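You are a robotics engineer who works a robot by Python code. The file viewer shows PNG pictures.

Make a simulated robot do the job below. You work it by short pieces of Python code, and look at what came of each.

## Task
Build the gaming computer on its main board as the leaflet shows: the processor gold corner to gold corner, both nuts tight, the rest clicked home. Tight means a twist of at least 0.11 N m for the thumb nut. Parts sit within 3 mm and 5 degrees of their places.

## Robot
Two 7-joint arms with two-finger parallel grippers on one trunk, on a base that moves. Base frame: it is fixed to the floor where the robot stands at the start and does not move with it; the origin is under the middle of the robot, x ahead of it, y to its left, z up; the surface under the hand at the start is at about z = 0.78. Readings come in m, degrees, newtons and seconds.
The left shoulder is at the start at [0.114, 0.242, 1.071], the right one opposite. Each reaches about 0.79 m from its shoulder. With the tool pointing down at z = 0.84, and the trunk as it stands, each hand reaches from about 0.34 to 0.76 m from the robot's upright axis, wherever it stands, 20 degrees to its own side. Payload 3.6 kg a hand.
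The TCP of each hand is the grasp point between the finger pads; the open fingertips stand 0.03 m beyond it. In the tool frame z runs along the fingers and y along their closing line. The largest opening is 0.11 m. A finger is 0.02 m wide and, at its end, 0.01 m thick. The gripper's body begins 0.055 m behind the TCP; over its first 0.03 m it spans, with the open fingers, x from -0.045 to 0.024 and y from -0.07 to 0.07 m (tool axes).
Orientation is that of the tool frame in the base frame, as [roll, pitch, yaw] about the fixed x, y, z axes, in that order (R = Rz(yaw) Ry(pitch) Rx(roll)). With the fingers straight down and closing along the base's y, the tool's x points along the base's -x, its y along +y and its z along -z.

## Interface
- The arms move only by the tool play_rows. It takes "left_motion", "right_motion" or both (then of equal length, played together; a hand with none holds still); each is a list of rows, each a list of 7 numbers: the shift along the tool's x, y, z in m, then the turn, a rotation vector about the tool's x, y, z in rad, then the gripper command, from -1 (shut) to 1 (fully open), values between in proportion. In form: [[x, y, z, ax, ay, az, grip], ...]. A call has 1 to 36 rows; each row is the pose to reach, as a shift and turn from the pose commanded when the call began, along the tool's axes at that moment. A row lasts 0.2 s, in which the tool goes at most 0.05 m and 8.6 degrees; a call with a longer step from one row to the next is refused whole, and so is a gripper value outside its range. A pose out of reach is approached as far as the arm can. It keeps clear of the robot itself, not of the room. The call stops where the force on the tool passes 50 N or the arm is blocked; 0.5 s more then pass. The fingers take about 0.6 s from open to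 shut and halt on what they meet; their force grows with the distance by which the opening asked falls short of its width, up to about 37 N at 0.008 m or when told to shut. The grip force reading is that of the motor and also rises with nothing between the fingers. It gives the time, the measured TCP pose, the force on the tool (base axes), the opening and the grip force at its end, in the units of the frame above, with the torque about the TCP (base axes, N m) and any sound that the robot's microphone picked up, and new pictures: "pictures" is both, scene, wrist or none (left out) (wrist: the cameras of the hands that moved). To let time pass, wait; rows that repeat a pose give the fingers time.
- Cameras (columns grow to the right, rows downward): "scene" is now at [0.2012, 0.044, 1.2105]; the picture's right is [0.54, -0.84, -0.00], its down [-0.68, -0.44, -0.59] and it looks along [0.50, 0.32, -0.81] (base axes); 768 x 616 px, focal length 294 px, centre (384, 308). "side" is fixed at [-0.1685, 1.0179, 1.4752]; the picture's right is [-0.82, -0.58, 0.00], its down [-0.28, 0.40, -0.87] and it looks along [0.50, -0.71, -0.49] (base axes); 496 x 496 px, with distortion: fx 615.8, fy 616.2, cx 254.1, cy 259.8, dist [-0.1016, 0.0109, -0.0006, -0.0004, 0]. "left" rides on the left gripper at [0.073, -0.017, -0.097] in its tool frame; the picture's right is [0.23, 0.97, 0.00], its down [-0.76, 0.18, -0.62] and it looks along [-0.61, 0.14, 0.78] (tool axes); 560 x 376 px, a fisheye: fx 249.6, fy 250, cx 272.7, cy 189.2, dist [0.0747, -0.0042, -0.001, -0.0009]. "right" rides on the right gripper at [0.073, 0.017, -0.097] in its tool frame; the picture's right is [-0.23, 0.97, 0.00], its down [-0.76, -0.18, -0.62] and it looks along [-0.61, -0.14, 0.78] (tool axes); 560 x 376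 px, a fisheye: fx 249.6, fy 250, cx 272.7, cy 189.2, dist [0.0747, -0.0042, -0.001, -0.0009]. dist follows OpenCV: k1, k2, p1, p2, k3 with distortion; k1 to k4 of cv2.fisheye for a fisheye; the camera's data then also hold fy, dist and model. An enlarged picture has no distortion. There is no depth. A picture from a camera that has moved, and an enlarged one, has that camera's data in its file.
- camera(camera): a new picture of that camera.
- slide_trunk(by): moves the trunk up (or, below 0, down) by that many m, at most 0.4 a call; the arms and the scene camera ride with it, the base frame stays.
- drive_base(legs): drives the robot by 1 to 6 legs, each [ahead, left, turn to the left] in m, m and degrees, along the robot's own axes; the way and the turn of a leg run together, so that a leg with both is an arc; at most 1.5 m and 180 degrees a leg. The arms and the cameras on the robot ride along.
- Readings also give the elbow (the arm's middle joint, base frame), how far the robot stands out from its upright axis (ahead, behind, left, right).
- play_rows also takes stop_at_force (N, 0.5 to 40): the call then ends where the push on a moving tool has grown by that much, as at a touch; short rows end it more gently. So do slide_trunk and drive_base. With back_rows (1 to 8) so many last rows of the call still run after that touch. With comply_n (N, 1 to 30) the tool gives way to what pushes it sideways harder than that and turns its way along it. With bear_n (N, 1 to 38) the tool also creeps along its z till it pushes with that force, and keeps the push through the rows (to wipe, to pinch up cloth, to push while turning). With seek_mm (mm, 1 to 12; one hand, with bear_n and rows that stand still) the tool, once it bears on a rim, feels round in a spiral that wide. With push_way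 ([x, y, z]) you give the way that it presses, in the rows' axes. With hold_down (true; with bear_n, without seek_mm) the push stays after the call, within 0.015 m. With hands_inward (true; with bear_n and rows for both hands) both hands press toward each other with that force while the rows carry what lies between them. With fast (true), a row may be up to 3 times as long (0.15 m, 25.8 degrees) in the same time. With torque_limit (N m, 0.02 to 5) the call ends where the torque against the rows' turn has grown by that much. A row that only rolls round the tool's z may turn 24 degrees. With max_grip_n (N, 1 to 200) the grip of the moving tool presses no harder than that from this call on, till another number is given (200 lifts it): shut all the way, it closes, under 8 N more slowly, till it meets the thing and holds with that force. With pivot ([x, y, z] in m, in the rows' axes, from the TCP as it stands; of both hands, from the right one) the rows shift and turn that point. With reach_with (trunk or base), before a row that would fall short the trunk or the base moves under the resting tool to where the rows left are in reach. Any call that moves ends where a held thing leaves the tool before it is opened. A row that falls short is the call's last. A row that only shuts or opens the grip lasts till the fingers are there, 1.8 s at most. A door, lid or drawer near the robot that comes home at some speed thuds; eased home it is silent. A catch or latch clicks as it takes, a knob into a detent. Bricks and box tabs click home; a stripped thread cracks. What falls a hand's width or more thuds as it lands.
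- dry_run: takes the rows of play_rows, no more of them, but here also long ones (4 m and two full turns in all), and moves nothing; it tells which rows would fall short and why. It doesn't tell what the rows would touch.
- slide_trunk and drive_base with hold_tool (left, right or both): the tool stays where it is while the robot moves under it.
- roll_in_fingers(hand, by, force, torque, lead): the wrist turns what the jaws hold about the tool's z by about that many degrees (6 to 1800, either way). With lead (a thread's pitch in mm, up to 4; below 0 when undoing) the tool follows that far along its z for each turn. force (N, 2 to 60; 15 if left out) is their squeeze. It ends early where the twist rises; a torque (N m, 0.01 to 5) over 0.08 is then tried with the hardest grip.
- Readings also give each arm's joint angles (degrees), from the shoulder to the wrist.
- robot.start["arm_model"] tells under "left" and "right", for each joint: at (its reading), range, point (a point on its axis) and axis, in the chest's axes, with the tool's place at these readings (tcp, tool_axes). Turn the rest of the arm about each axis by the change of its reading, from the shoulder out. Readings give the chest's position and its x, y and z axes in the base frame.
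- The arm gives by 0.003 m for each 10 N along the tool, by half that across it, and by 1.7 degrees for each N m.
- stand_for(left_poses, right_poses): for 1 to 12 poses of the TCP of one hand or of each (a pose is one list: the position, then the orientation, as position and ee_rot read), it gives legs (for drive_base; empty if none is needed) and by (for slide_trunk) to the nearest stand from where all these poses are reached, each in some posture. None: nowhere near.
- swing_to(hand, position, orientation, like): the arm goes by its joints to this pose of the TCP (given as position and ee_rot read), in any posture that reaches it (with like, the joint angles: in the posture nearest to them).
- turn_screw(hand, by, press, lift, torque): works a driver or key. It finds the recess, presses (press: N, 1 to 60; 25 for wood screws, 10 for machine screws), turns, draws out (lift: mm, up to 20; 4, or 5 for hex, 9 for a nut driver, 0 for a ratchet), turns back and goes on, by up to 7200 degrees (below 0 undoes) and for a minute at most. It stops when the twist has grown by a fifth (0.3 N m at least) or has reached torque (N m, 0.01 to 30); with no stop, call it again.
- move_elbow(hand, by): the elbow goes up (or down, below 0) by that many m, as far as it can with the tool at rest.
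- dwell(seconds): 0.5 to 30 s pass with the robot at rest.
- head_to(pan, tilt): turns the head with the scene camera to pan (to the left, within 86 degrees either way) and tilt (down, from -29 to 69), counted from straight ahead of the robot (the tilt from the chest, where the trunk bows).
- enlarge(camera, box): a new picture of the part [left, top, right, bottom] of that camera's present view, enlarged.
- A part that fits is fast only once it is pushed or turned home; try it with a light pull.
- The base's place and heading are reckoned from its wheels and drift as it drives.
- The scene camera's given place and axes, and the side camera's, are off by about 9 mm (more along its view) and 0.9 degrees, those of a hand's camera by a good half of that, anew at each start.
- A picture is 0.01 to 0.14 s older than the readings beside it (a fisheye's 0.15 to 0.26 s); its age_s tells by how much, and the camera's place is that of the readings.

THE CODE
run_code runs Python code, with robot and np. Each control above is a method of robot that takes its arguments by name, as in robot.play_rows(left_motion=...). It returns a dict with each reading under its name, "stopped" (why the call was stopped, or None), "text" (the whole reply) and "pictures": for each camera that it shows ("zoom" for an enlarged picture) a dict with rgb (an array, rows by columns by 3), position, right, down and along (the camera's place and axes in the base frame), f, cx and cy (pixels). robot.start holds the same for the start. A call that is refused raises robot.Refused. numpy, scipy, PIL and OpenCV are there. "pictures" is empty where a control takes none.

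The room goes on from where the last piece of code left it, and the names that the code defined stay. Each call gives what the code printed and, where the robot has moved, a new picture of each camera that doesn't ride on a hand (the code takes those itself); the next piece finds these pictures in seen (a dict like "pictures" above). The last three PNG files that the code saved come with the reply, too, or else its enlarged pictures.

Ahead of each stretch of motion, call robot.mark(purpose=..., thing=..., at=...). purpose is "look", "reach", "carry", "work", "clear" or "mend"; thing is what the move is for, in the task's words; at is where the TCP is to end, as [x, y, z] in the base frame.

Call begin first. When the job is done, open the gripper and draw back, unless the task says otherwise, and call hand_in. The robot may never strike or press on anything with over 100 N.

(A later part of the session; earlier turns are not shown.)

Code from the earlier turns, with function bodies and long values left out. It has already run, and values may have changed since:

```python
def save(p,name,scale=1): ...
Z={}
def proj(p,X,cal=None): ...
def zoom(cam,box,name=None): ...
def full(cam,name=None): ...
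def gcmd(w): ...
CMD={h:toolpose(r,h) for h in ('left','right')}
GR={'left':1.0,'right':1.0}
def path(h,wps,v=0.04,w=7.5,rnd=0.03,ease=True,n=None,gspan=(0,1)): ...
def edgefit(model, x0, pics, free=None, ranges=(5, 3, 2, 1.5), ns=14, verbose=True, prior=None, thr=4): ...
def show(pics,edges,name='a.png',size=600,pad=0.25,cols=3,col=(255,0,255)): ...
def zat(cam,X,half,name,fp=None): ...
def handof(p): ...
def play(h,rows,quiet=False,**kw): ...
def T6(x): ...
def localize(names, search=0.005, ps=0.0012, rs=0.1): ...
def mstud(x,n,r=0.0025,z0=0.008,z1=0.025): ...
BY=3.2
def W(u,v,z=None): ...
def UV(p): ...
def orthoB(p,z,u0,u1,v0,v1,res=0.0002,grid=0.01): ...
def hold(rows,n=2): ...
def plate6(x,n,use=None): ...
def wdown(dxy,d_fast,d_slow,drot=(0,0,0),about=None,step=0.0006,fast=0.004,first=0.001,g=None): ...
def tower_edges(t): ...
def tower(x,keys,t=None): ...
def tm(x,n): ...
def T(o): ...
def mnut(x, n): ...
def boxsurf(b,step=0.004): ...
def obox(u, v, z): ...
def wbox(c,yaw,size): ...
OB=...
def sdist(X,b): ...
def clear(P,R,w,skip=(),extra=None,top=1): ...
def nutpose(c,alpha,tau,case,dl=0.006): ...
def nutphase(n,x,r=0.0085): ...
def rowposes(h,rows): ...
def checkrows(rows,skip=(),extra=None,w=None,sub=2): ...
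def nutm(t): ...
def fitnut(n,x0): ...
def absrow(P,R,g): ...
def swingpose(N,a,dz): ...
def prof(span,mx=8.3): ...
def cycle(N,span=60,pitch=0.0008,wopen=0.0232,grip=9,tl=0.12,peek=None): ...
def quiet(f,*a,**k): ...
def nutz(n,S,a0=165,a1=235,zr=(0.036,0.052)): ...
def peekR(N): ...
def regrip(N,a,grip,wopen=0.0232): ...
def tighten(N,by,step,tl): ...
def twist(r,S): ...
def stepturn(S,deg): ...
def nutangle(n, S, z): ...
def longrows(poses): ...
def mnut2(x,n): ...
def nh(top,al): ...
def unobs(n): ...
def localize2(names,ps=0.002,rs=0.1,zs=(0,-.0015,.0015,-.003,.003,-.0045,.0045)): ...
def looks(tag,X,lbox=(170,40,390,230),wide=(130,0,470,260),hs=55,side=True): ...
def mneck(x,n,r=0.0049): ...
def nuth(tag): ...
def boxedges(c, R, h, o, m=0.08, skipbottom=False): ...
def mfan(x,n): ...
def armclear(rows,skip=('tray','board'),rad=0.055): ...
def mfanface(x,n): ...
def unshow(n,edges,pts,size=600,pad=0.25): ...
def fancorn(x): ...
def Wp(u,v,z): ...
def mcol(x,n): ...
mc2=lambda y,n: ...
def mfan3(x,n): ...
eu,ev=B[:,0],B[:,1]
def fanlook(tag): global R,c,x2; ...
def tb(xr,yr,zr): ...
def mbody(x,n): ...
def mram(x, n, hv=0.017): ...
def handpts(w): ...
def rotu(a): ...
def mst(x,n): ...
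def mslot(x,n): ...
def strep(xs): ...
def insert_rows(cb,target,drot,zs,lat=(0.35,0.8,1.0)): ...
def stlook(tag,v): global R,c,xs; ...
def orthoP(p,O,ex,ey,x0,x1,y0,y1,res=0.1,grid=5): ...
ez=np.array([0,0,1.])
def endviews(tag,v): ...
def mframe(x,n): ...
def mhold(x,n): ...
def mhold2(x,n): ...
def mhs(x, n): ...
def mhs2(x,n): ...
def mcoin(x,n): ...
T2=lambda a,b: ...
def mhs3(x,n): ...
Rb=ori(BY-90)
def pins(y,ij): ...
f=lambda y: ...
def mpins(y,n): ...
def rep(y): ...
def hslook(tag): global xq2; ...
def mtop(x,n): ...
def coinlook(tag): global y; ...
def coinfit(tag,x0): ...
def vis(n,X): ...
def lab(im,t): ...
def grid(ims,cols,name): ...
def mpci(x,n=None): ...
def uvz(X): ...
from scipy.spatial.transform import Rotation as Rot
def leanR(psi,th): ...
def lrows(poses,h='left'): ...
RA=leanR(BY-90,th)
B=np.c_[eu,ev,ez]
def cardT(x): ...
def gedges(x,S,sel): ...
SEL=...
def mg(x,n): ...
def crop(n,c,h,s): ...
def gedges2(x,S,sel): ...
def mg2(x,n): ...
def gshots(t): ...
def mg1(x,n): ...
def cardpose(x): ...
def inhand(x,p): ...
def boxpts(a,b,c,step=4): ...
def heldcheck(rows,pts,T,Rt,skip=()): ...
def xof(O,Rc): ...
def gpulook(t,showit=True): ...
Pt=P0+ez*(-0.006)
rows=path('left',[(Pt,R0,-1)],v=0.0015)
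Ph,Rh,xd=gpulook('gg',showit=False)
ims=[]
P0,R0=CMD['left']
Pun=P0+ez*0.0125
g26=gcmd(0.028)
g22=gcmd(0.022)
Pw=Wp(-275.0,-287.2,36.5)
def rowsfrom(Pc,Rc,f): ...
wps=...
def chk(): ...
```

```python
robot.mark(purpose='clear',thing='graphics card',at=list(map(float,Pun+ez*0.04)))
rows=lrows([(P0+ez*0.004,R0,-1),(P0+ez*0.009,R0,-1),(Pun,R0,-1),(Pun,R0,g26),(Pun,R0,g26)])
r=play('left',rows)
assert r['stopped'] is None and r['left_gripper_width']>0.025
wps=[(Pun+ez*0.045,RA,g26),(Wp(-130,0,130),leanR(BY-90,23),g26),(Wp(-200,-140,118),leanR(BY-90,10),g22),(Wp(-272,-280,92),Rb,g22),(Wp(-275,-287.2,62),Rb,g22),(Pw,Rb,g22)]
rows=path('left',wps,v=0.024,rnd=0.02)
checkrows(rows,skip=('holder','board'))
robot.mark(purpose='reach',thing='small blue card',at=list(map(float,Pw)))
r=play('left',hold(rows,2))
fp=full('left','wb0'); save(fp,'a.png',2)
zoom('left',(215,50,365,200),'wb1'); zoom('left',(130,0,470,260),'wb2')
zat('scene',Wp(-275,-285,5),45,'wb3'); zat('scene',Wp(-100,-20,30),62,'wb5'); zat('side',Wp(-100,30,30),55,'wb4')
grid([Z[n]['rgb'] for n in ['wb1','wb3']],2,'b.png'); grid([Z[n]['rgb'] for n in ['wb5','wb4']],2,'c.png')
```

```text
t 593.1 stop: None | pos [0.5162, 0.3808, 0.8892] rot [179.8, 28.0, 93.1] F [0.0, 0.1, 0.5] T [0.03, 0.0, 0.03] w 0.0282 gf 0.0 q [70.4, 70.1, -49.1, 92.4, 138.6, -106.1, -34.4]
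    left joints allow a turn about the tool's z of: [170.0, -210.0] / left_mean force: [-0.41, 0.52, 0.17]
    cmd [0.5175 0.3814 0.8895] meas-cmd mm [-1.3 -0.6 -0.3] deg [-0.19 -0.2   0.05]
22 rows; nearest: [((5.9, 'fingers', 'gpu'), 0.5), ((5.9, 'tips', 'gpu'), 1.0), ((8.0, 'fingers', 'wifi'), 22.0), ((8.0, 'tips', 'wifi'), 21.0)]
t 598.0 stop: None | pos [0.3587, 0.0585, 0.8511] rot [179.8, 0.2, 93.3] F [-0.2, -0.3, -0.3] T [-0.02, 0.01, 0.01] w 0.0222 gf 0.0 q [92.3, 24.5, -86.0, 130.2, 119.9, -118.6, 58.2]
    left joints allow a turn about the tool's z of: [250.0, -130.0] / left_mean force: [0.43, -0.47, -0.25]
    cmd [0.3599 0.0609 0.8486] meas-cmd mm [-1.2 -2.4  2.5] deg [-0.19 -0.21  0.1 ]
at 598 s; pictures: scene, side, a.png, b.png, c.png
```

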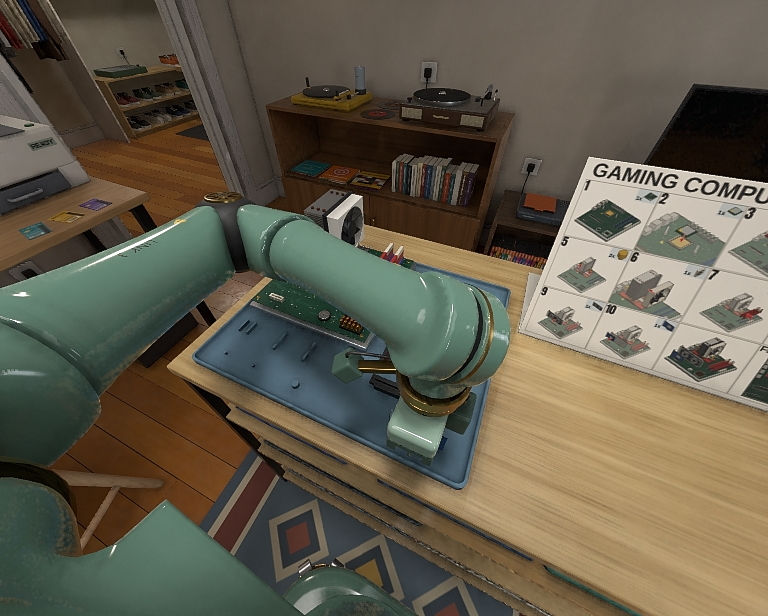

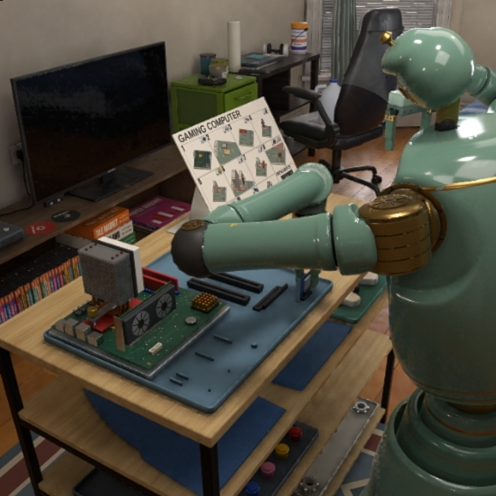

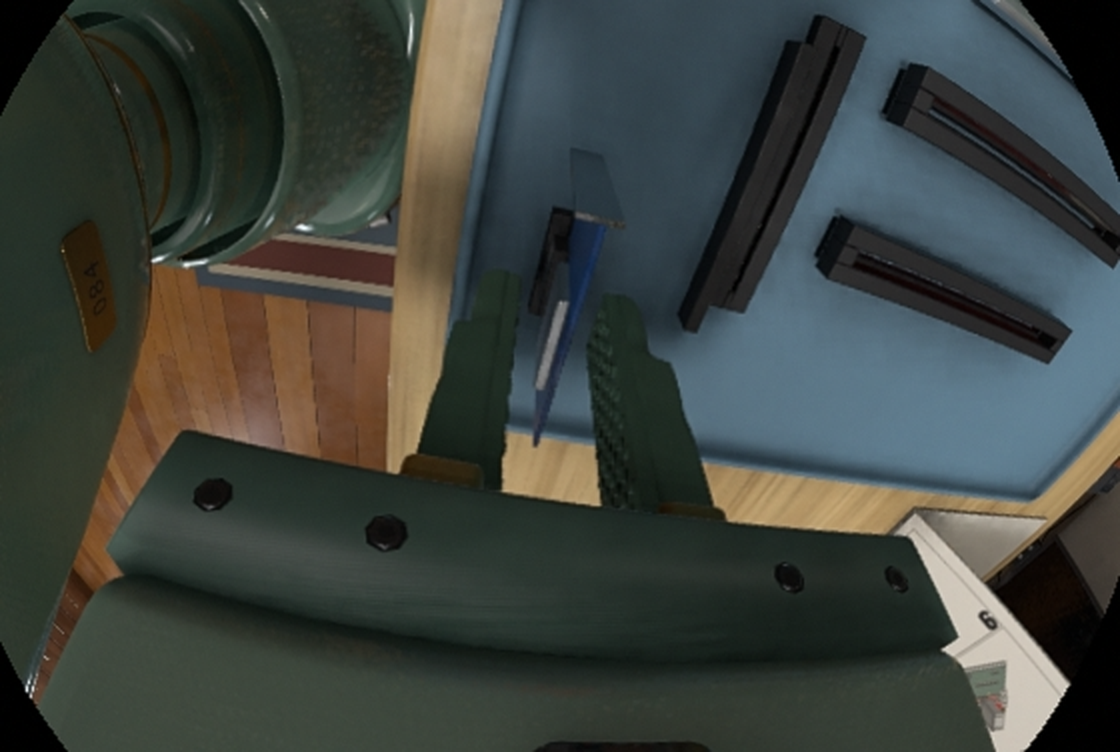

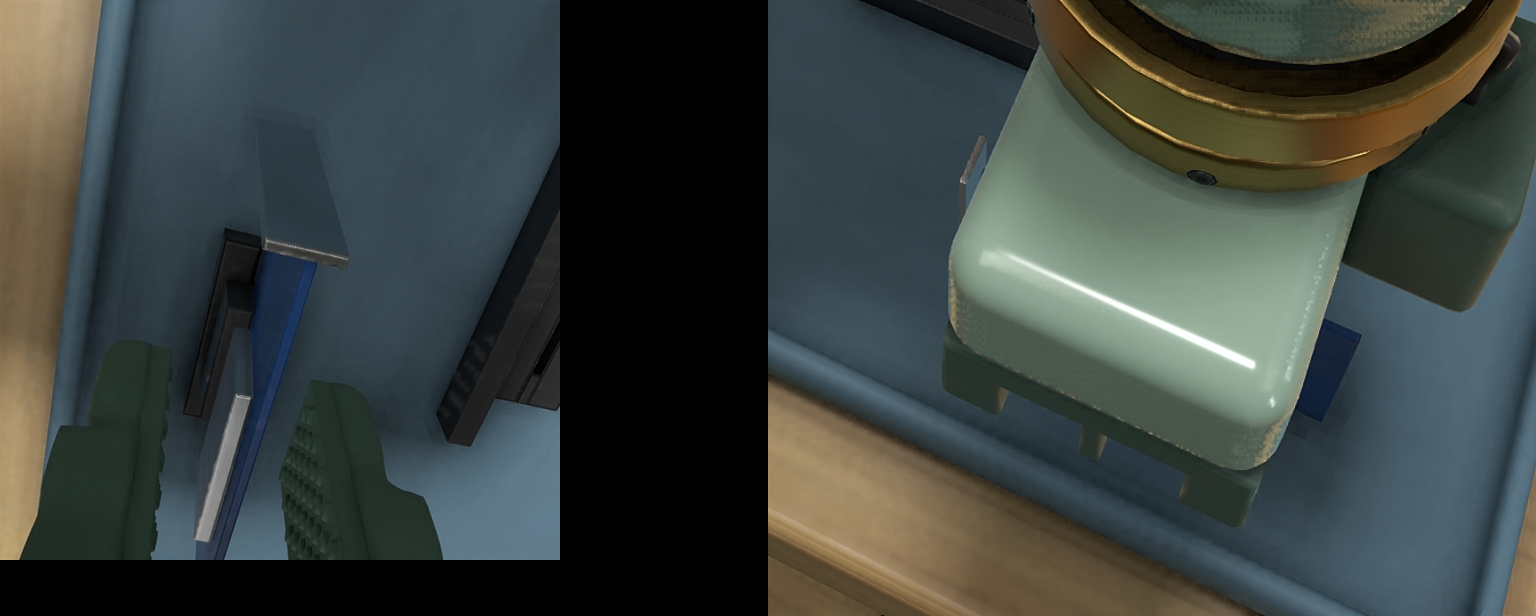

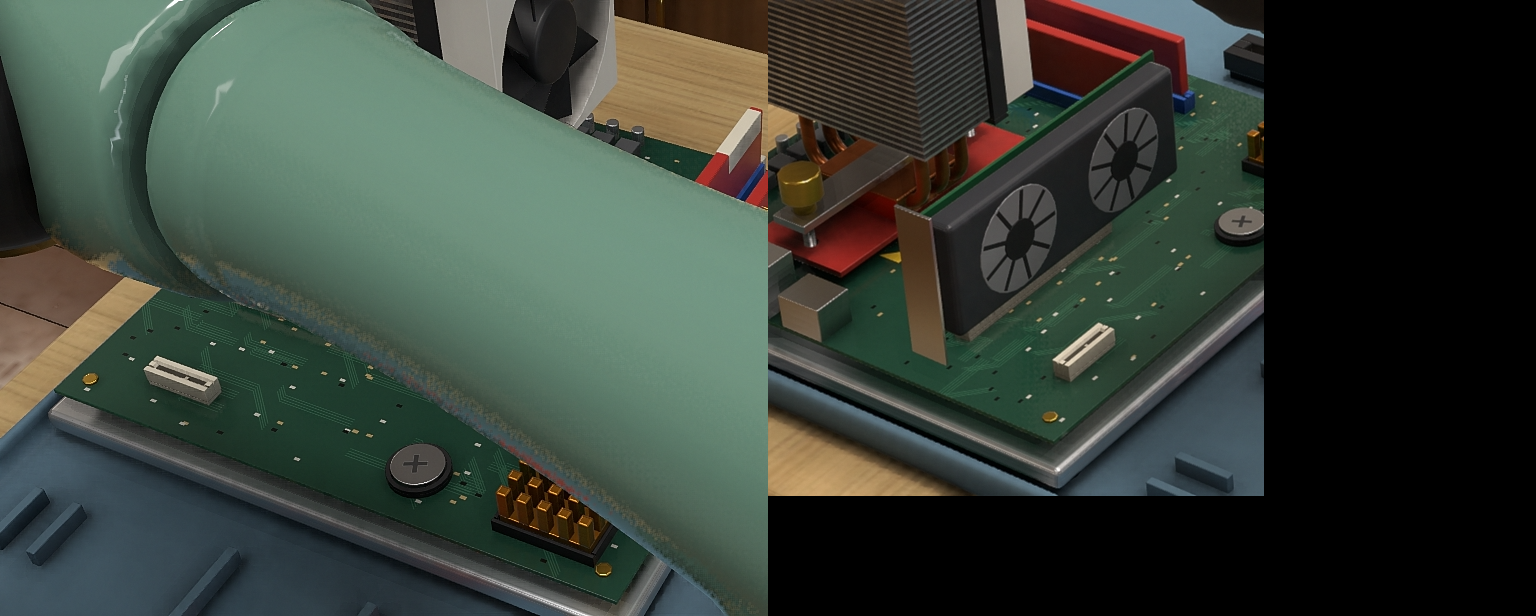

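```python
zoom('left',(250,60,330,140),'wb6'); zoom('left',(235,135,325,225),'wb7'); zat('side',Wp(-275,-285,5),30,'wb8')
localize(['wb4','wb8'])
SW=dict(t=1.6,b0=-34.5,H=45.2,ba0=2.0,ba1=-8.0,bb0=39.0,bb1=40.2,bc0=-0.3,bc1=57.3,cb0=-19.6,cb1=10.2,cc0=15.5,cc1=38.0,ca=-3.8)
WK=list(SW)
def wedges(x,S,sel):
    Q=cardT(x); h=S['t']/2
    E=gedges2(x,S,[s for s in sel if s!='brB0'])
    for s in sel:
        k=s[0] if isinstance(s,tuple) else s
        if k=='botF': E.append((Q(-h,s[1],0),Q(-h,s[2],0)))
        if k=='brB0': E.append((Q(S['ba1']+0.7,S['bb0'],S['bc0']),Q(-2,S['bb0'],S['bc0'])))
        if k=='chTin': E.append((Q(-h,S['cb0']+1,S['cc1']),Q(-h,S['cb1']-1,S['cc1'])))
        if k=='chTout': E.append((Q(S['ca'],S['cb0']+1,S['cc1']),Q(S['ca'],S['cb1']-1,S['cc1'])))
        if k=='chBout': E.append((Q(S['ca'],S['cb0']+1,S['cc0']),Q(S['ca'],S['cb1']-1,S['cc0'])))
        if k=='ch1out': E.append((Q(S['ca'],S['cb1'],S['cc0']+1),Q(S['ca'],S['cb1'],S['cc1']-1)))
        if k=='ch0in': E.append((Q(-h,S['cb0'],S['cc0']+1),Q(-h,S['cb0'],S['cc1']-1)))
        if k=='ch0out': E.append((Q(S['ca'],S['cb0'],S['cc0']+1),Q(S['ca'],S['cb0'],S['cc1']-1)))
        if k=='ch1in': E.append((Q(-h,S['cb1'],S['cc0']+1),Q(-h,S['cb1'],S['cc1']-1)))
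        if k=='chT0': E.append((Q(-h-0.5,S['cb0'],S['cc1']),Q(S['ca']+0.5,S['cb0'],S['cc1'])))
        if k=='joint': E.append((Q(-h,S['bb0'],s[1]),Q(-h,S['bb0'],s[2])))
    return E
SEL['wa1']=[('topB',-33,37),('endF',2,43),('botF',-33,-21),('botF',21,37),('brF1',2,55),('joint',2,42),'chTin','chBout','ch1out','ch0in']
SEL['c7']=[('topF',-33,30),('endB',2,43),('botB',-33,-21),('botB',21,37),'brT1','brT0']
SEL['gp4']=[('topB',-20,30),('brR1',2,55),('brF1',2,55),'brB1','brT0','chTin','ch0out','chBout']
SEL['wb1']=[('topB',-20,32),'brT0',('brR1',2,55),('brF0',2,55),'brB1']
SEL['wb6']=['brT0',('brR1',2,55),('brF0',2,55),'brB1']
SEL['wb7']=[('topB',-33,10),'topE','chTin','chT0','chTout']
HW=('wb1','wb6','wb7')
def mw2(x,n): return wedges(x[6:12] if n in HW else x[:6],dict(zip(WK,x[12:])),SEL[n])
xa=np.array([-272.8,-287.75,-16,0,-0.7,0])
y0=np.r_[xa,xa,[SW[k] for k in WK]]
show(['wa1','c7','gp4','wb1','wb6','wb7'],lambda n:mw2(y0,n),'a.png',size=600,pad=0.3)
save(Z['wb8'],'b.png',1)
```

```text
wb4 31 matched 31 shift mm [-0.   -0.01]
wb8 no specks
localized ['wb4', 'wb8'] [-1.04  0.01 -0.67] [-0.     0.036  0.086] rms 0.05
at 598 s; pictures: a.png, b.png
```

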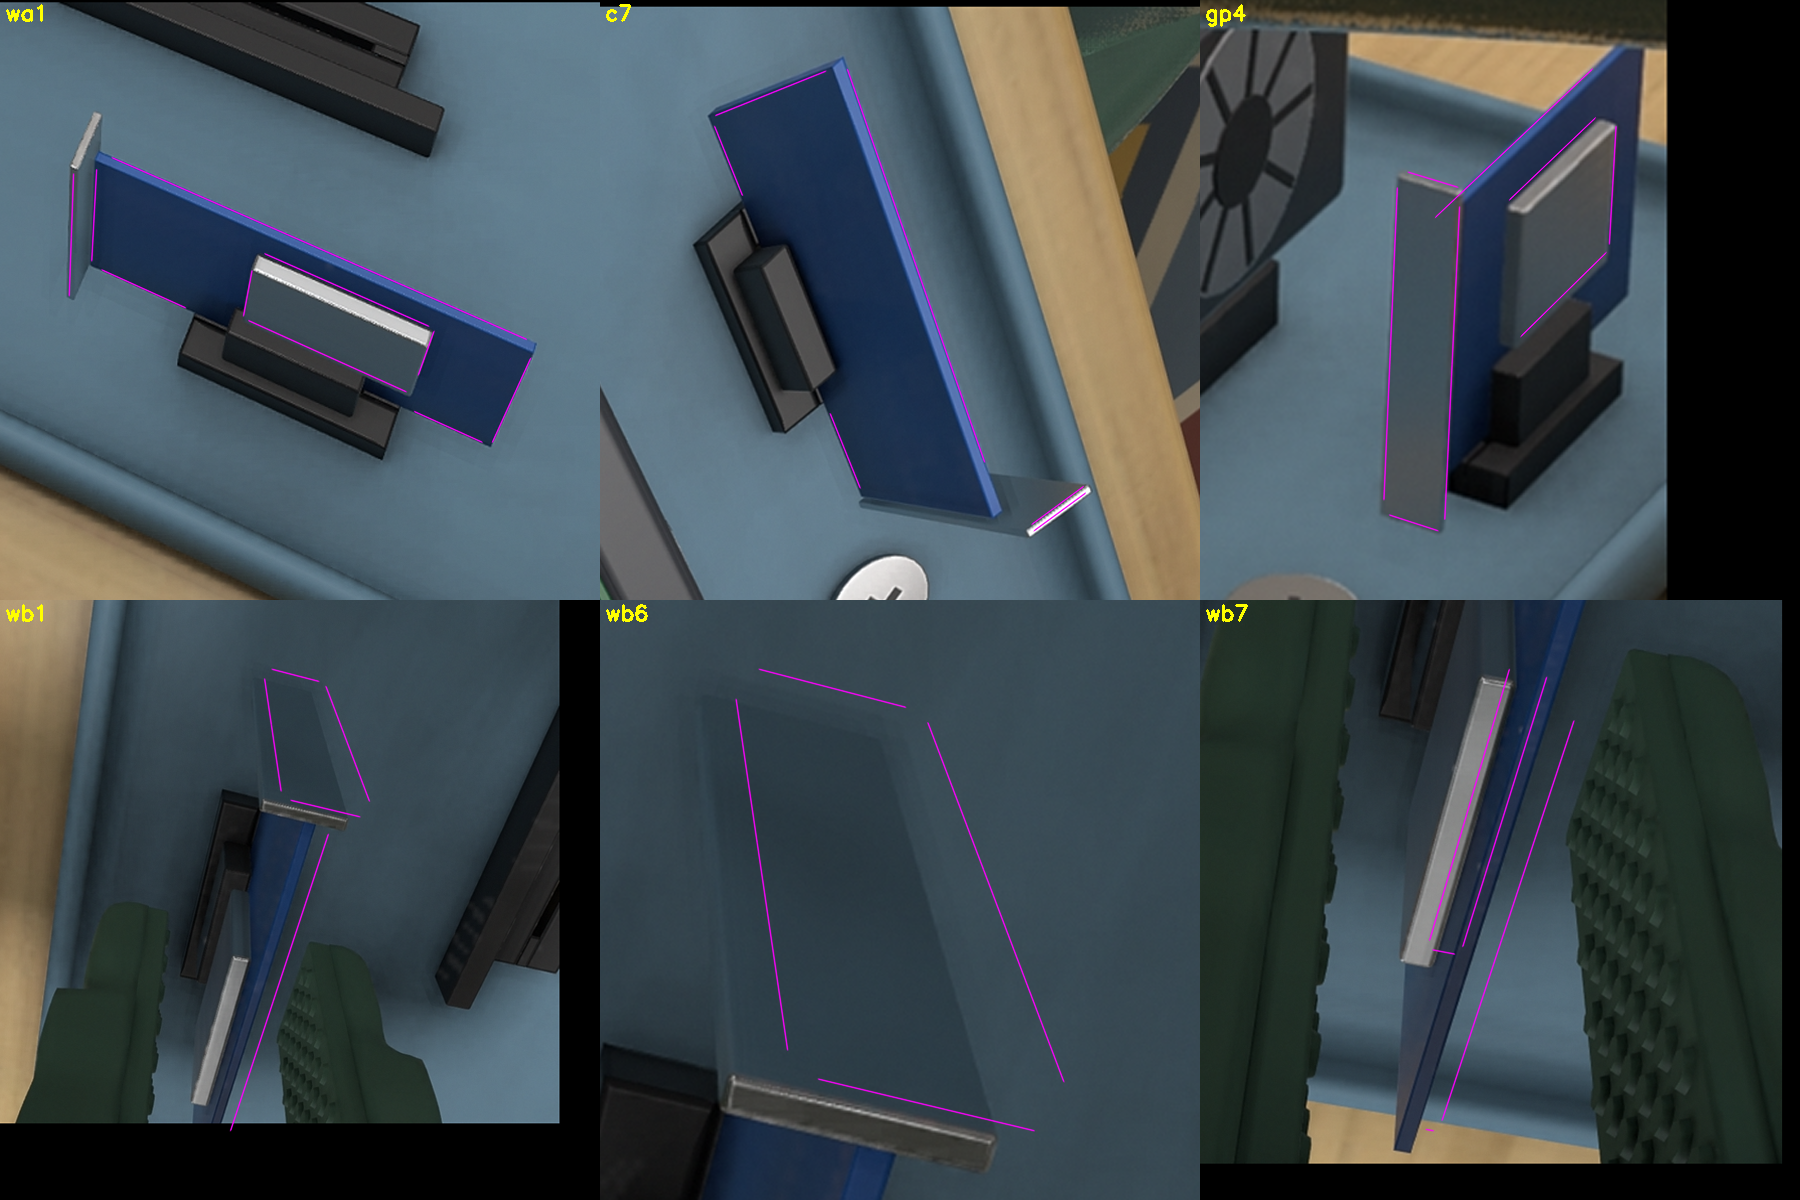

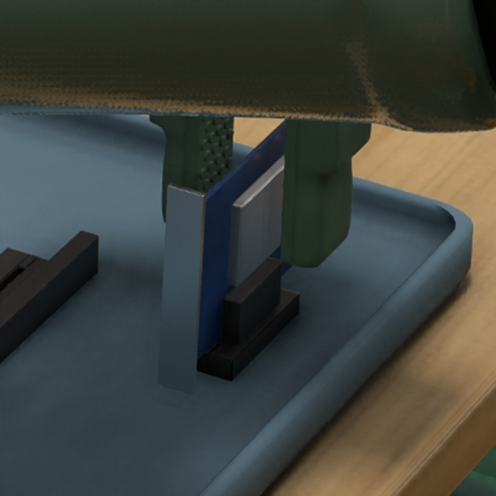

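```python
from scipy.optimize import least_squares
pk=[((-8,39,57.3),(262,249)),((2,39,57.3),(347,269)),((-8,40.2,-0.3),(256,115)),((-3.8,10.2,37.5),(235,394)),((-3.8,-19.6,37.5),(194,540))]
def f(d):
    Q=cardT(xa+np.r_[d,0,0,0]); return np.concatenate([proj(Z['wb1'],Q(*a))-np.array(b) for a,b in pk])
s=least_squares(f,np.zeros(3),diff_step=None,x_scale=1,method='lm'); print(s.x,np.round(s.fun,1))
y1=y0.copy(); y1[6:9]+=s.x; y1[12+WK.index('cc1')]=37.3; y1[12+WK.index('H')]=45
y1=edgefit(mw2,y1,list(HW),free=[6,7,8],ranges=(6,4,3))
SEL['c7']=[('topF',-33,30),('botB',-33,-21),('botB',21,37),'brT1','brT0']
SEL['gp4']=[('topB',-20,20),('brR1',2,55),('brF1',2,55),'brB1','brT0','chTin','ch0out','chBout']
SEL['wb7']=[('topB',-33,10),'topE','chTin','chT0']
freew=[0,1,2,3,4,5,6,7,8,9,10,11]+[12+WK.index(k) for k in WK if k not in('t','bb0','bb1')]
y1=edgefit(mw2,y1,['wa1','c7','gp4']+list(HW),free=freew,ranges=(4,3,2,1.5))
print(np.round(y1[:12],2),{k:round(float(v),2) for k,v in zip(WK,y1[12:])})
show(['wa1','c7','gp4','wb1','wb6','wb7'],lambda n:mw2(y1,n),'a.png',size=600,pad=0.3)
print('hand (uncorrected)',uvz(handof(Z['wb1'])[0]),np.degrees(Rot.from_matrix(B.T@handof(Z['wb1'])[1]@Rb.T@B).as_rotvec()))
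```

```text
[-2.1936 -1.4773  1.2466] [ 0.2  0.4  1.7  0.8 -2.5  0.2  0.2 -1.9 -0.6  0.1]
fit [-272.8    -287.75    -16.        0.       -0.7       0.     -274.9124 -289.2849  -14.768     0.       -0.7       0.        1.6     -34.5      45.
    2.       -8.       39.       40.2      -0.3      57.3     -19.6      10.2      15.5      37.3      -3.8   ] {'wb1': (81, 0.35), 'wb6': (41, 0.7), 'wb7': (64, 0.26)}
fit [-272.7043 -287.2228  -16.7005    0.0011   -0.5753   -0.0224 -274.552  -289.3942  -15.6011   -0.025    -1.0841   -0.0254    1.6     -35.1346   45.84
    1.8342   -8.0509   39.       40.2       0.277    57.8423  -20.174     9.8275   14.5037   37.3524   -3.8157] {'wa1': (152, 0.14), 'c7': (84, 0.07), 'gp4': (125, 0.18), 'wb1': (70, 0.15), 'wb6': (45, 0.12), 'wb7': (69, 0.16)}
[-272.7  -287.22  -16.7     0.     -0.58   -0.02 -274.55 -289.39  -15.6    -0.02   -1.08   -0.03] {'t': 1.6, 'b0': -35.13, 'H': 45.84, 'ba0': 1.83, 'ba1': -8.05, 'bb0': 39.0, 'bb1': 40.2, 'bc0': 0.28, 'bc1': 57.84, 'cb0': -20.17, 'cb1': 9.83, 'cc0': 14.5, 'cc1': 37.35, 'ca': -3.82}
hand (uncorrected) [-277.6714 -289.5602   38.9759] [-0.2793 -0.1562  0.228 ]
at 598 s; pictures: a.png
```

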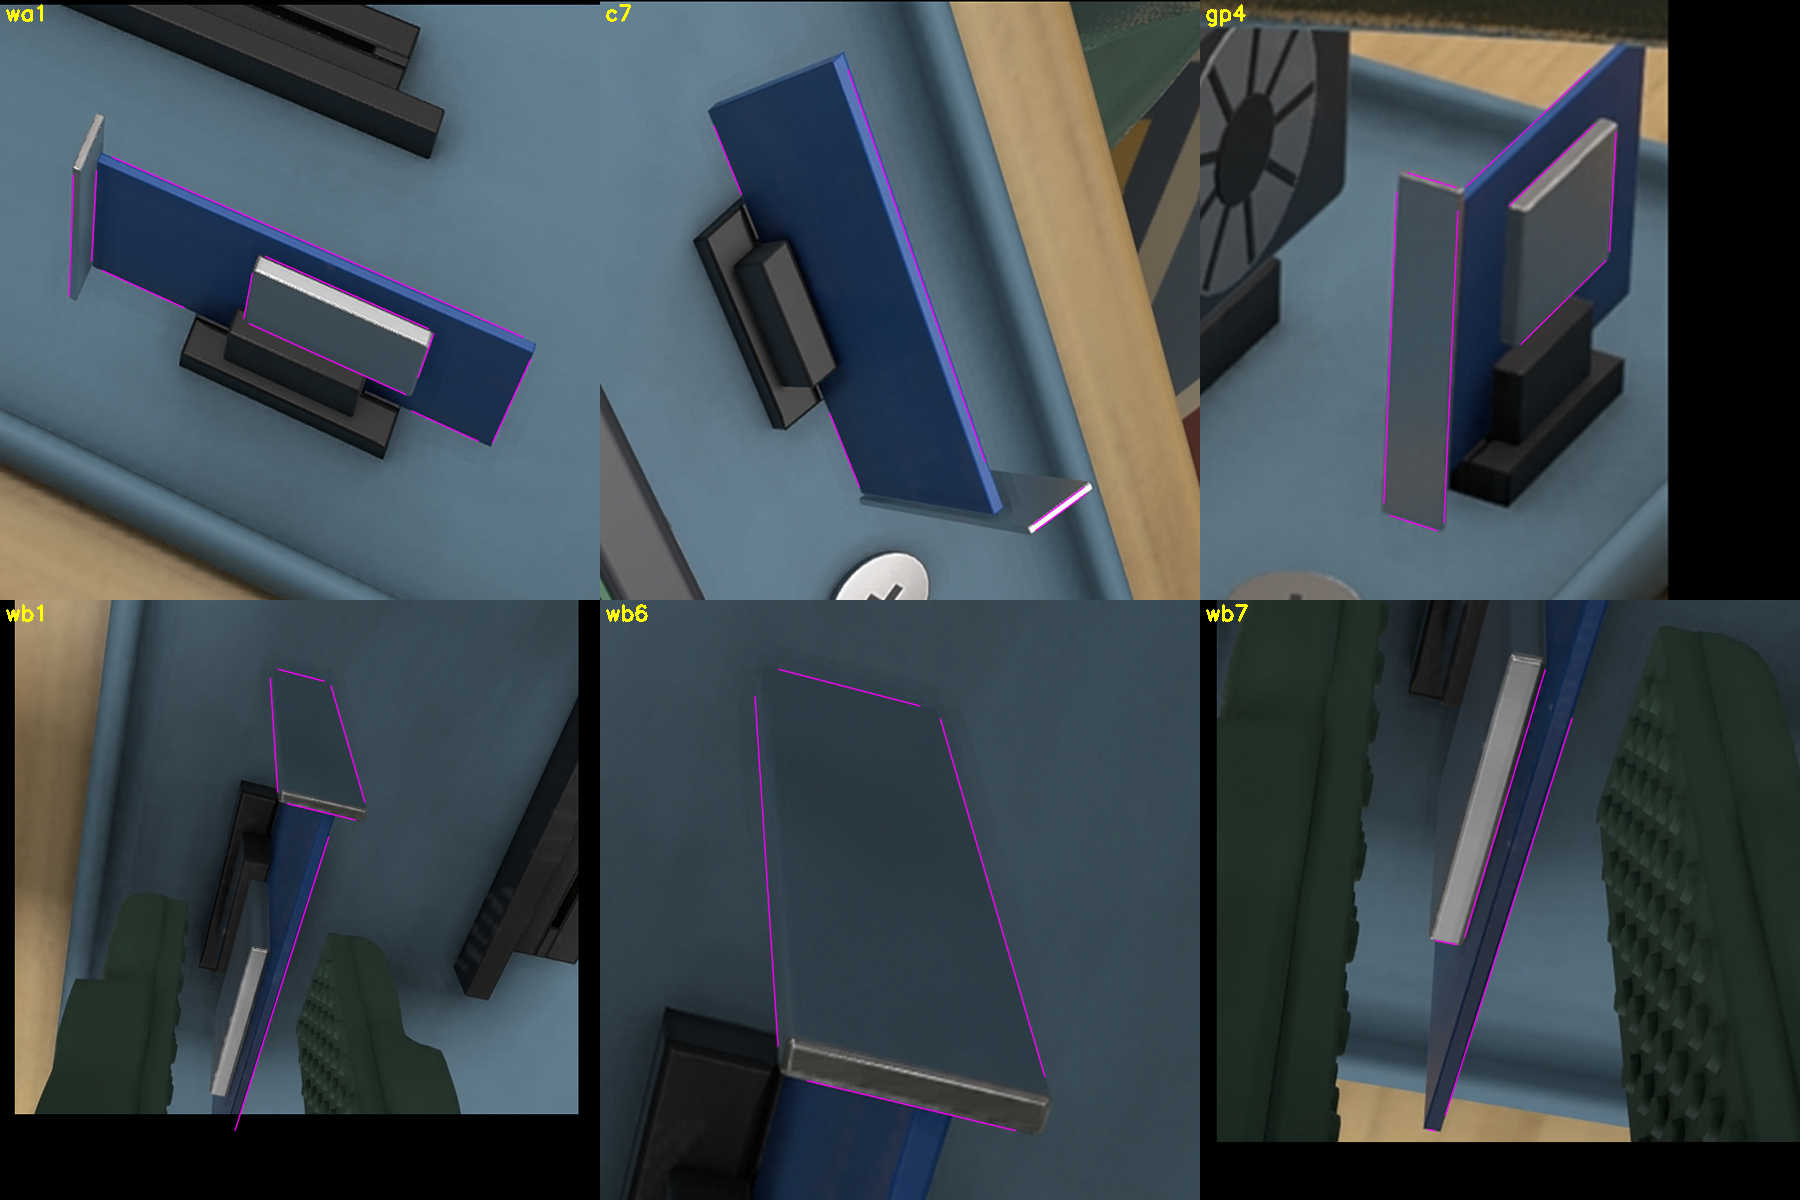

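```python
SW=dict(zip(WK,y1[12:]))
Ph=Wp(-272.7-3.12,-287.22-0.17,-16.7+54.58)
CMD['left']=(Ph.copy(),Rb.copy())
Pt=Ph+eu*0.0006+ev*0.0004-ez*0.003
robot.mark(purpose='reach',thing='small blue card',at=list(map(float,Pt)))
rows=lrows([(Ph+(Pt-Ph)*0.6,Rb,g22),(Pt,Rb,gcmd(0.016)),(Pt,Rb,-1),(Pt,Rb,-1),(Pt,Rb,-1)])
r=play('left',rows)
def wshots(t):
    zoom('left',(215,50,365,200),t+'1'); zoom('left',(250,55,340,145),t+'6'); zoom('left',(235,135,325,225),t+'7')
    for k in '167': SEL[t+k]=SEL['wb'+k]
wshots('wc')
def mw1(x,n): return wedges(x,SW,SEL[n])
grid([Z['wc'+k]['rgb'] for k in '167'],3,'b.png')
xw=y1[6:12].copy()
SEL['wc7']=[('topB',-33,10)]
xw=edgefit(mw1,xw,['wc1','wc6'],free=[0,1,2],ranges=(10,6,3))
xw=edgefit(mw1,xw,['wc1','wc6','wc7'],ranges=(4,3,2,1.5))
WT,WRt=inhand(xw,Z['wc1'])
print('card in hand (board axes at Rb)',np.round(B.T@Rb@WT*1000,2),np.round(np.degrees(Rot.from_matrix(B.T@Rb@WRt).as_rotvec()),2))
show(['wc1','wc6','wc7'],lambda n:mw1(xw,n),'a.png',size=600,pad=0.3)
```

```text
t 599.6 stop: None | pos [0.3604, 0.0582, 0.846] rot [179.8, 0.2, 93.3] F [1.9, -0.5, 1.7] T [-0.02, -0.06, -0.01] w 0.0035 gf 37.2 q [90.4, 24.7, -85.3, 129.8, 119.2, -119.8, 58.0]
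    left joints allow a turn about the tool's z of: [250.0, -130.0] / left_mean force: [0.79, -0.5, 1.26]
    cmd [0.3596 0.0611 0.847 ] meas-cmd mm [ 0.8 -2.9 -1. ] deg [-0.19 -0.21  0.1 ]
fit [-272.9079 -289.8784  -16.5512   -0.025    -1.0841   -0.0254] {'wc1': (73, 0.45), 'wc6': (47, 0.42)}
fit [-273.3032 -290.7775  -12.6469   -1.8235   -1.7668   -0.9704] {'wc1': (67, 0.21), 'wc6': (47, 0.14), 'wc7': (7, 0.66)}
card in hand (board axes at Rb) [  2.43  -1.25 -48.84] [-1.54 -1.63 -1.16]
at 600 s; pictures: scene, side, b.png, a.png
```

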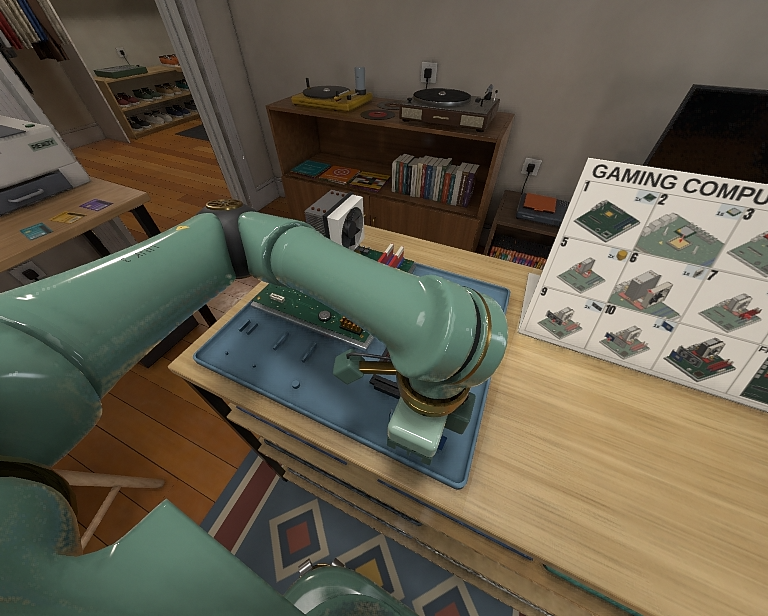

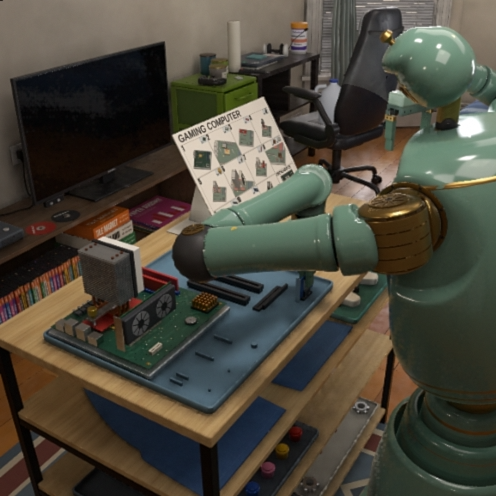

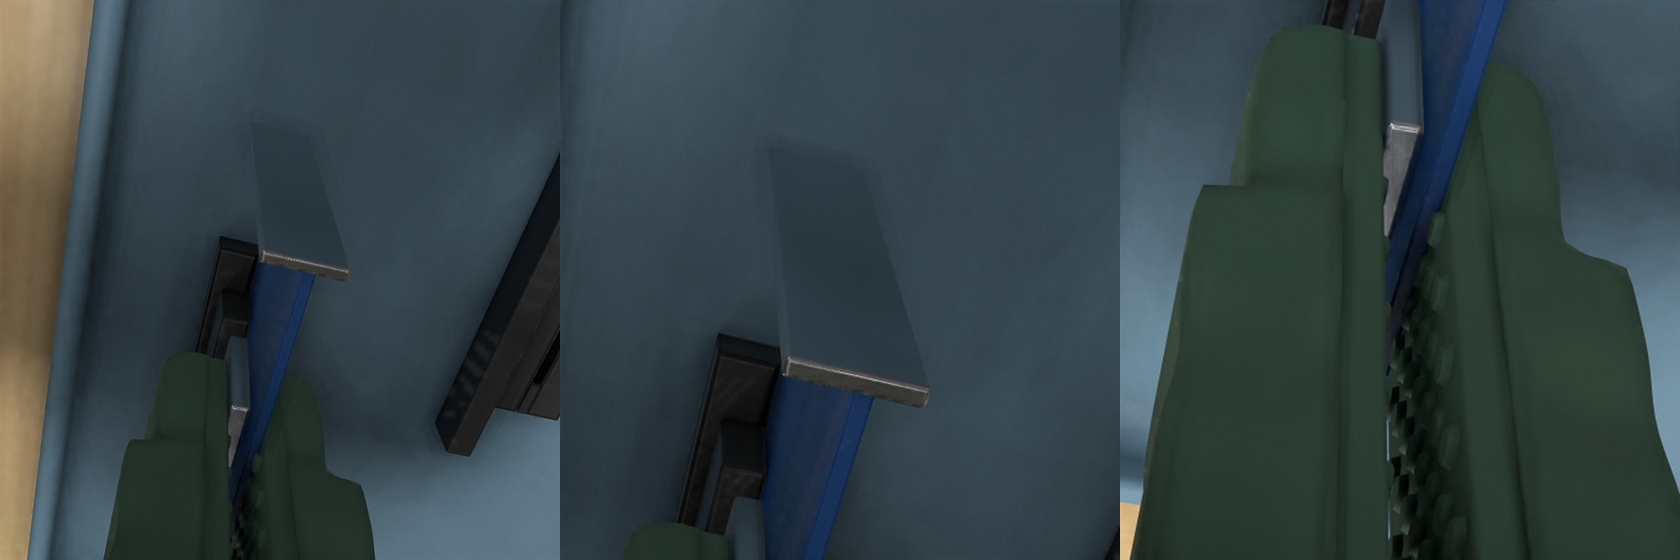

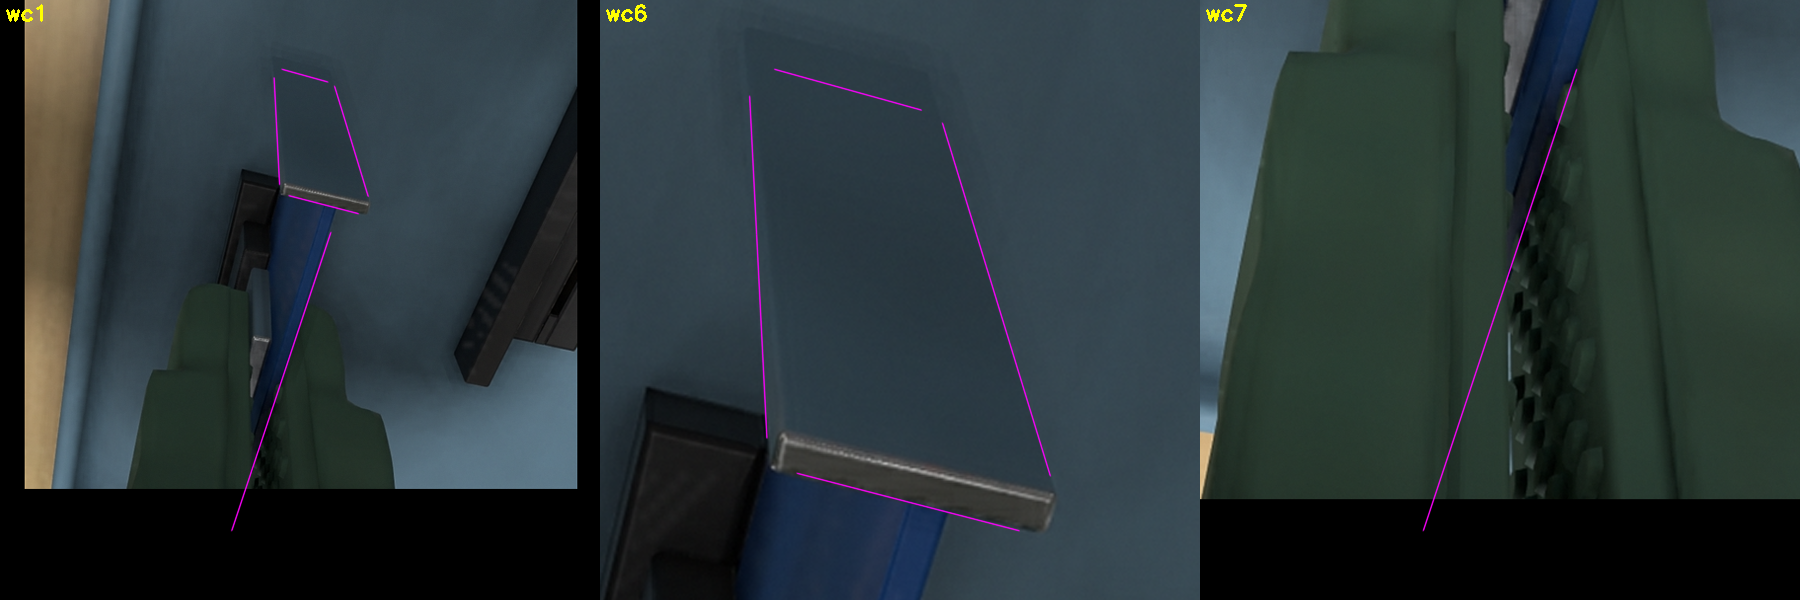

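```python
_w0=wedges
def wedges2(x,S,sel):
    Q=cardT(x); h=S['t']/2
    E=_w0(x,S,sel)
    for s in sel:
        if s=='chT1': E.append((Q(-h-0.5,S['cb1'],S['cc1']),Q(S['ca']+0.5,S['cb1'],S['cc1'])))
        if s=='chTin+': E.append((Q(-h,S['cb1']-1,S['cc1']),Q(-h,S['cb1']-10,S['cc1'])))
        if s=='chB1': E.append((Q(-h-0.5,S['cb1'],S['cc0']),Q(S['ca']+0.5,S['cb1'],S['cc0'])))
    return E
def mw1(x,n): return wedges2(x,SW,SEL[n])
SEL['wc1']=[('topB',12,32),'brT0',('brR1',25,55),('brF0',25,55)]
SEL['wc6']=[('topB',12,32),'brT0',('brR1',25,55),('brF0',25,55)]
SEL['wc7']=[('topB',12,22),('topF',12,22),'chT1','chTin+']
xw=np.array([-273.2,-289.9,-16.5,0,-0.6,0])
xw=edgefit(mw1,xw,['wc1','wc6','wc7'],free=[0,1,2],ranges=(8,5,3,2))
xw=edgefit(mw1,xw,['wc1','wc6','wc7'],free=[0,1,2,4,5],ranges=(3,2,1.5))
WT,WRt=inhand(xw,Z['wc1'])
print('card in hand (board axes at Rb)',np.round(B.T@Rb@WT*1000,2),np.round(np.degrees(Rot.from_matrix(B.T@Rb@WRt).as_rotvec()),2))
show(['wc1','wc6','wc7'],lambda n:wedges2(xw,SW,SEL[n]+['brB1']),'a.png',size=600,pad=0.3)
for k in ('wifi','wifib'): OB.pop(k,None)
WP=np.vstack([boxpts((-0.8,0.8),(-35,39),(0,46)),boxpts((-0.8,0.8),(-11.3,11.3),(-8,0)),boxpts((-3.8,-0.8),(-20,10),(14,38)),boxpts((-8,2),(39,40.2),(0,58))])/1000
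P0,R0=CMD['left']
Phov=Wp(-145,46,23)-Rb@WT
print(uvz(Phov))
wps=[(P0+ez*0.035,Rb,-1),(Wp(-268,-262,98),Rb,-1),(Wp(-190,-60,108),Rb,-1),(Wp(-152,40,102),Rb,-1),(Phov+ez*0.012,Rb,-1),(Phov,Rb,-1)]
rows=path('left',wps,v=0.022,rnd=0.025)
print(len(rows)); checkrows(rows,skip=('holder','board')); heldcheck(rows,WP,WT,WRt,skip=('tray',)); armclear(rows)
for rw in rows: print(np.round(uvz(P0+R0@np.array(rw[:3])),1))
print(robot.dry_run(left_motion=rows)['text'])
```

```text
fit [-273.989  -288.7095  -13.4436    0.       -0.6       0.    ] {'wc1': (74, 0.22), 'wc6': (57, 0.18), 'wc7': (69, 0.21)}
fit [-274.1217 -288.6831  -13.389     0.       -0.4499   -0.0083] {'wc1': (69, 0.18), 'wc6': (57, 0.13), 'wc7': (69, 0.21)}
card in hand (board axes at Rb) [  1.61   0.85 -49.57] [ 0.29 -0.32 -0.2 ]
[-146.6136   45.1463   72.5681]
22
22 rows; nearest: [((23.3, 'fingers', 'gpu'), 21.5), ((29.2, 'tips', 'rimF'), 0.5), ((34.7, 'tips', 'gpu'), 19.5), ((66.4, 'tips', 'hs'), 13.5)]
held nearest [((6.9, 22), 'pci2'), ((14.9, 22), 'board'), ((19.6, 0.3), 'rimF'), ((33.1, 22), 'gpub'), ((35.1, 22), 'gpu'), ((36.6, 0.3), 'rimR')]
arm nearest (104, 'fins', 21) end q [  80.   75.  -61.  111.  126. -119.  -12.] elbow [0.216 0.536 1.043]
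[-275.2 -287.    41.3]
[-275.2 -286.9   56.3]
[-273.5 -281.1   75.4]
[-269.4 -267.2   90.7]
[-263.2 -249.7   97.8]
[-255.9 -230.6   99.6]
[-248.2 -210.6  100.5]
[-240.5 -190.7  101.5]
[-232.7 -170.7  102.5]
[-225.  -150.8  103.5]
[-217.3 -130.8  104.5]
[-209.6 -110.9  105.5]
[-201.9  -90.9  106.5]
[-194.2  -71.   107.3]
[-186.6  -51.   107.2]
[-179.   -31.   106.3]
[-171.4  -11.   105.1]
[-163.8    8.9  103.9]
[-156.7   27.5  102.2]
[-149.3   42.6   93.2]
[-146.6   45.1   79. ]
[-146.6   45.1   72.6]
every row is in reach
at 600 s; pictures: scene, side, a.png
```

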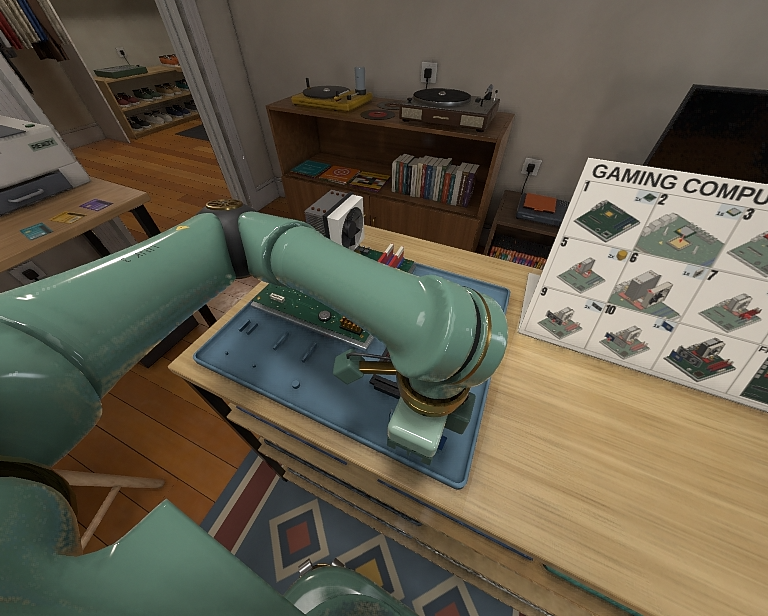

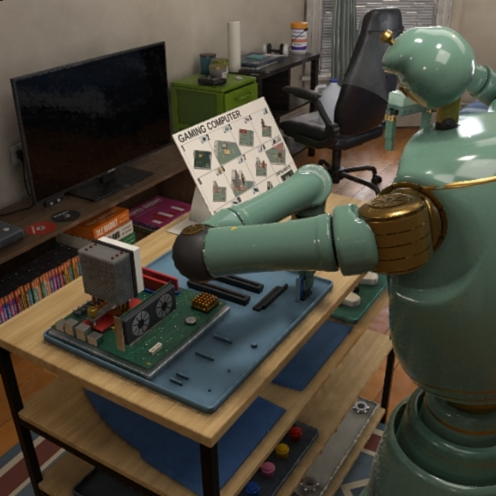

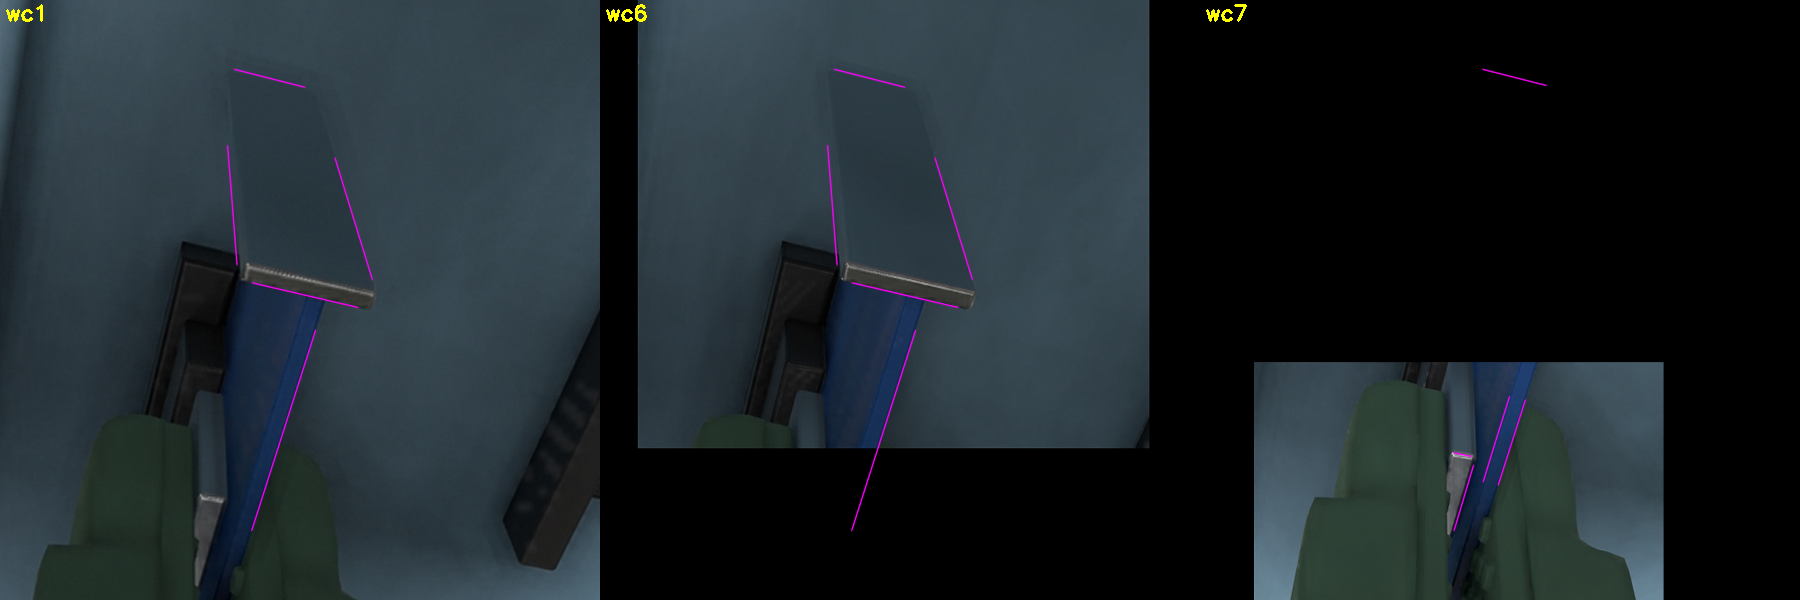

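```python
Phov=Phov+ez*0.001
wps=[(P0+ez*0.04,Rb,-1),(Wp(-268,-262,100),Rb,-1),(Wp(-190,-60,108),Rb,-1),(Wp(-152,40,102),Rb,-1),(Phov+ez*0.012,Rb,-1),(Phov,Rb,-1)]
robot.mark(purpose='carry',thing='small blue card',at=list(map(float,Phov)))
rows=path('left',wps,v=0.02,rnd=0.02)
r=play('left',hold(rows,2))
def wpics(t):
    wshots(t); zoom('left',(130,0,470,260),t+'2')
    zat('scene',Wp(-125,10,20),55,t+'3'); zat('scene',Wp(-146,46,32),28,t+'5'); zat('side',Wp(-146,46,30),35,t+'4')
    quiet(localize,[t+k for k in '1267']); quiet(localize,[t+k for k in '35']); quiet(localize,[t+'4'])
wpics('wd')
grid([Z['wd'+k]['rgb'] for k in '126'],3,'a.png'); grid([Z['wd'+k]['rgb'] for k in '54'],2,'b.png')
Ph,Rh=handof(Z['wd1']); print('hand',uvz(Ph),'cmd',uvz(CMD['left'][0]),np.degrees(Rot.from_matrix(B.T@Rh@Rb.T@B).as_rotvec()))
```

```text
t 605.2 stop: None | pos [0.4691, 0.3978, 0.8836] rot [179.9, 0.2, 93.3] F [-0.2, 0.5, 0.1] T [0.03, -0.02, -0.02] w 0.0035 gf 36.7 q [81.0, 75.2, -62.8, 111.2, 125.4, -117.4, -12.8]
    left joints allow a turn about the tool's z of: [180.0, -190.0] / left_mean force: [-0.22, -0.06, -0.51]
    cmd [0.4695 0.3999 0.8857] meas-cmd mm [-0.4 -2.1 -2.1] deg [-0.19 -0.11  0.1 ]
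hand [-145.9898   45.1004   72.8511] cmd [-146.6136   45.1463   73.5681] [-0.1334 -0.0078  0.0916]
at 605 s; pictures: scene, side, a.png, b.png
```

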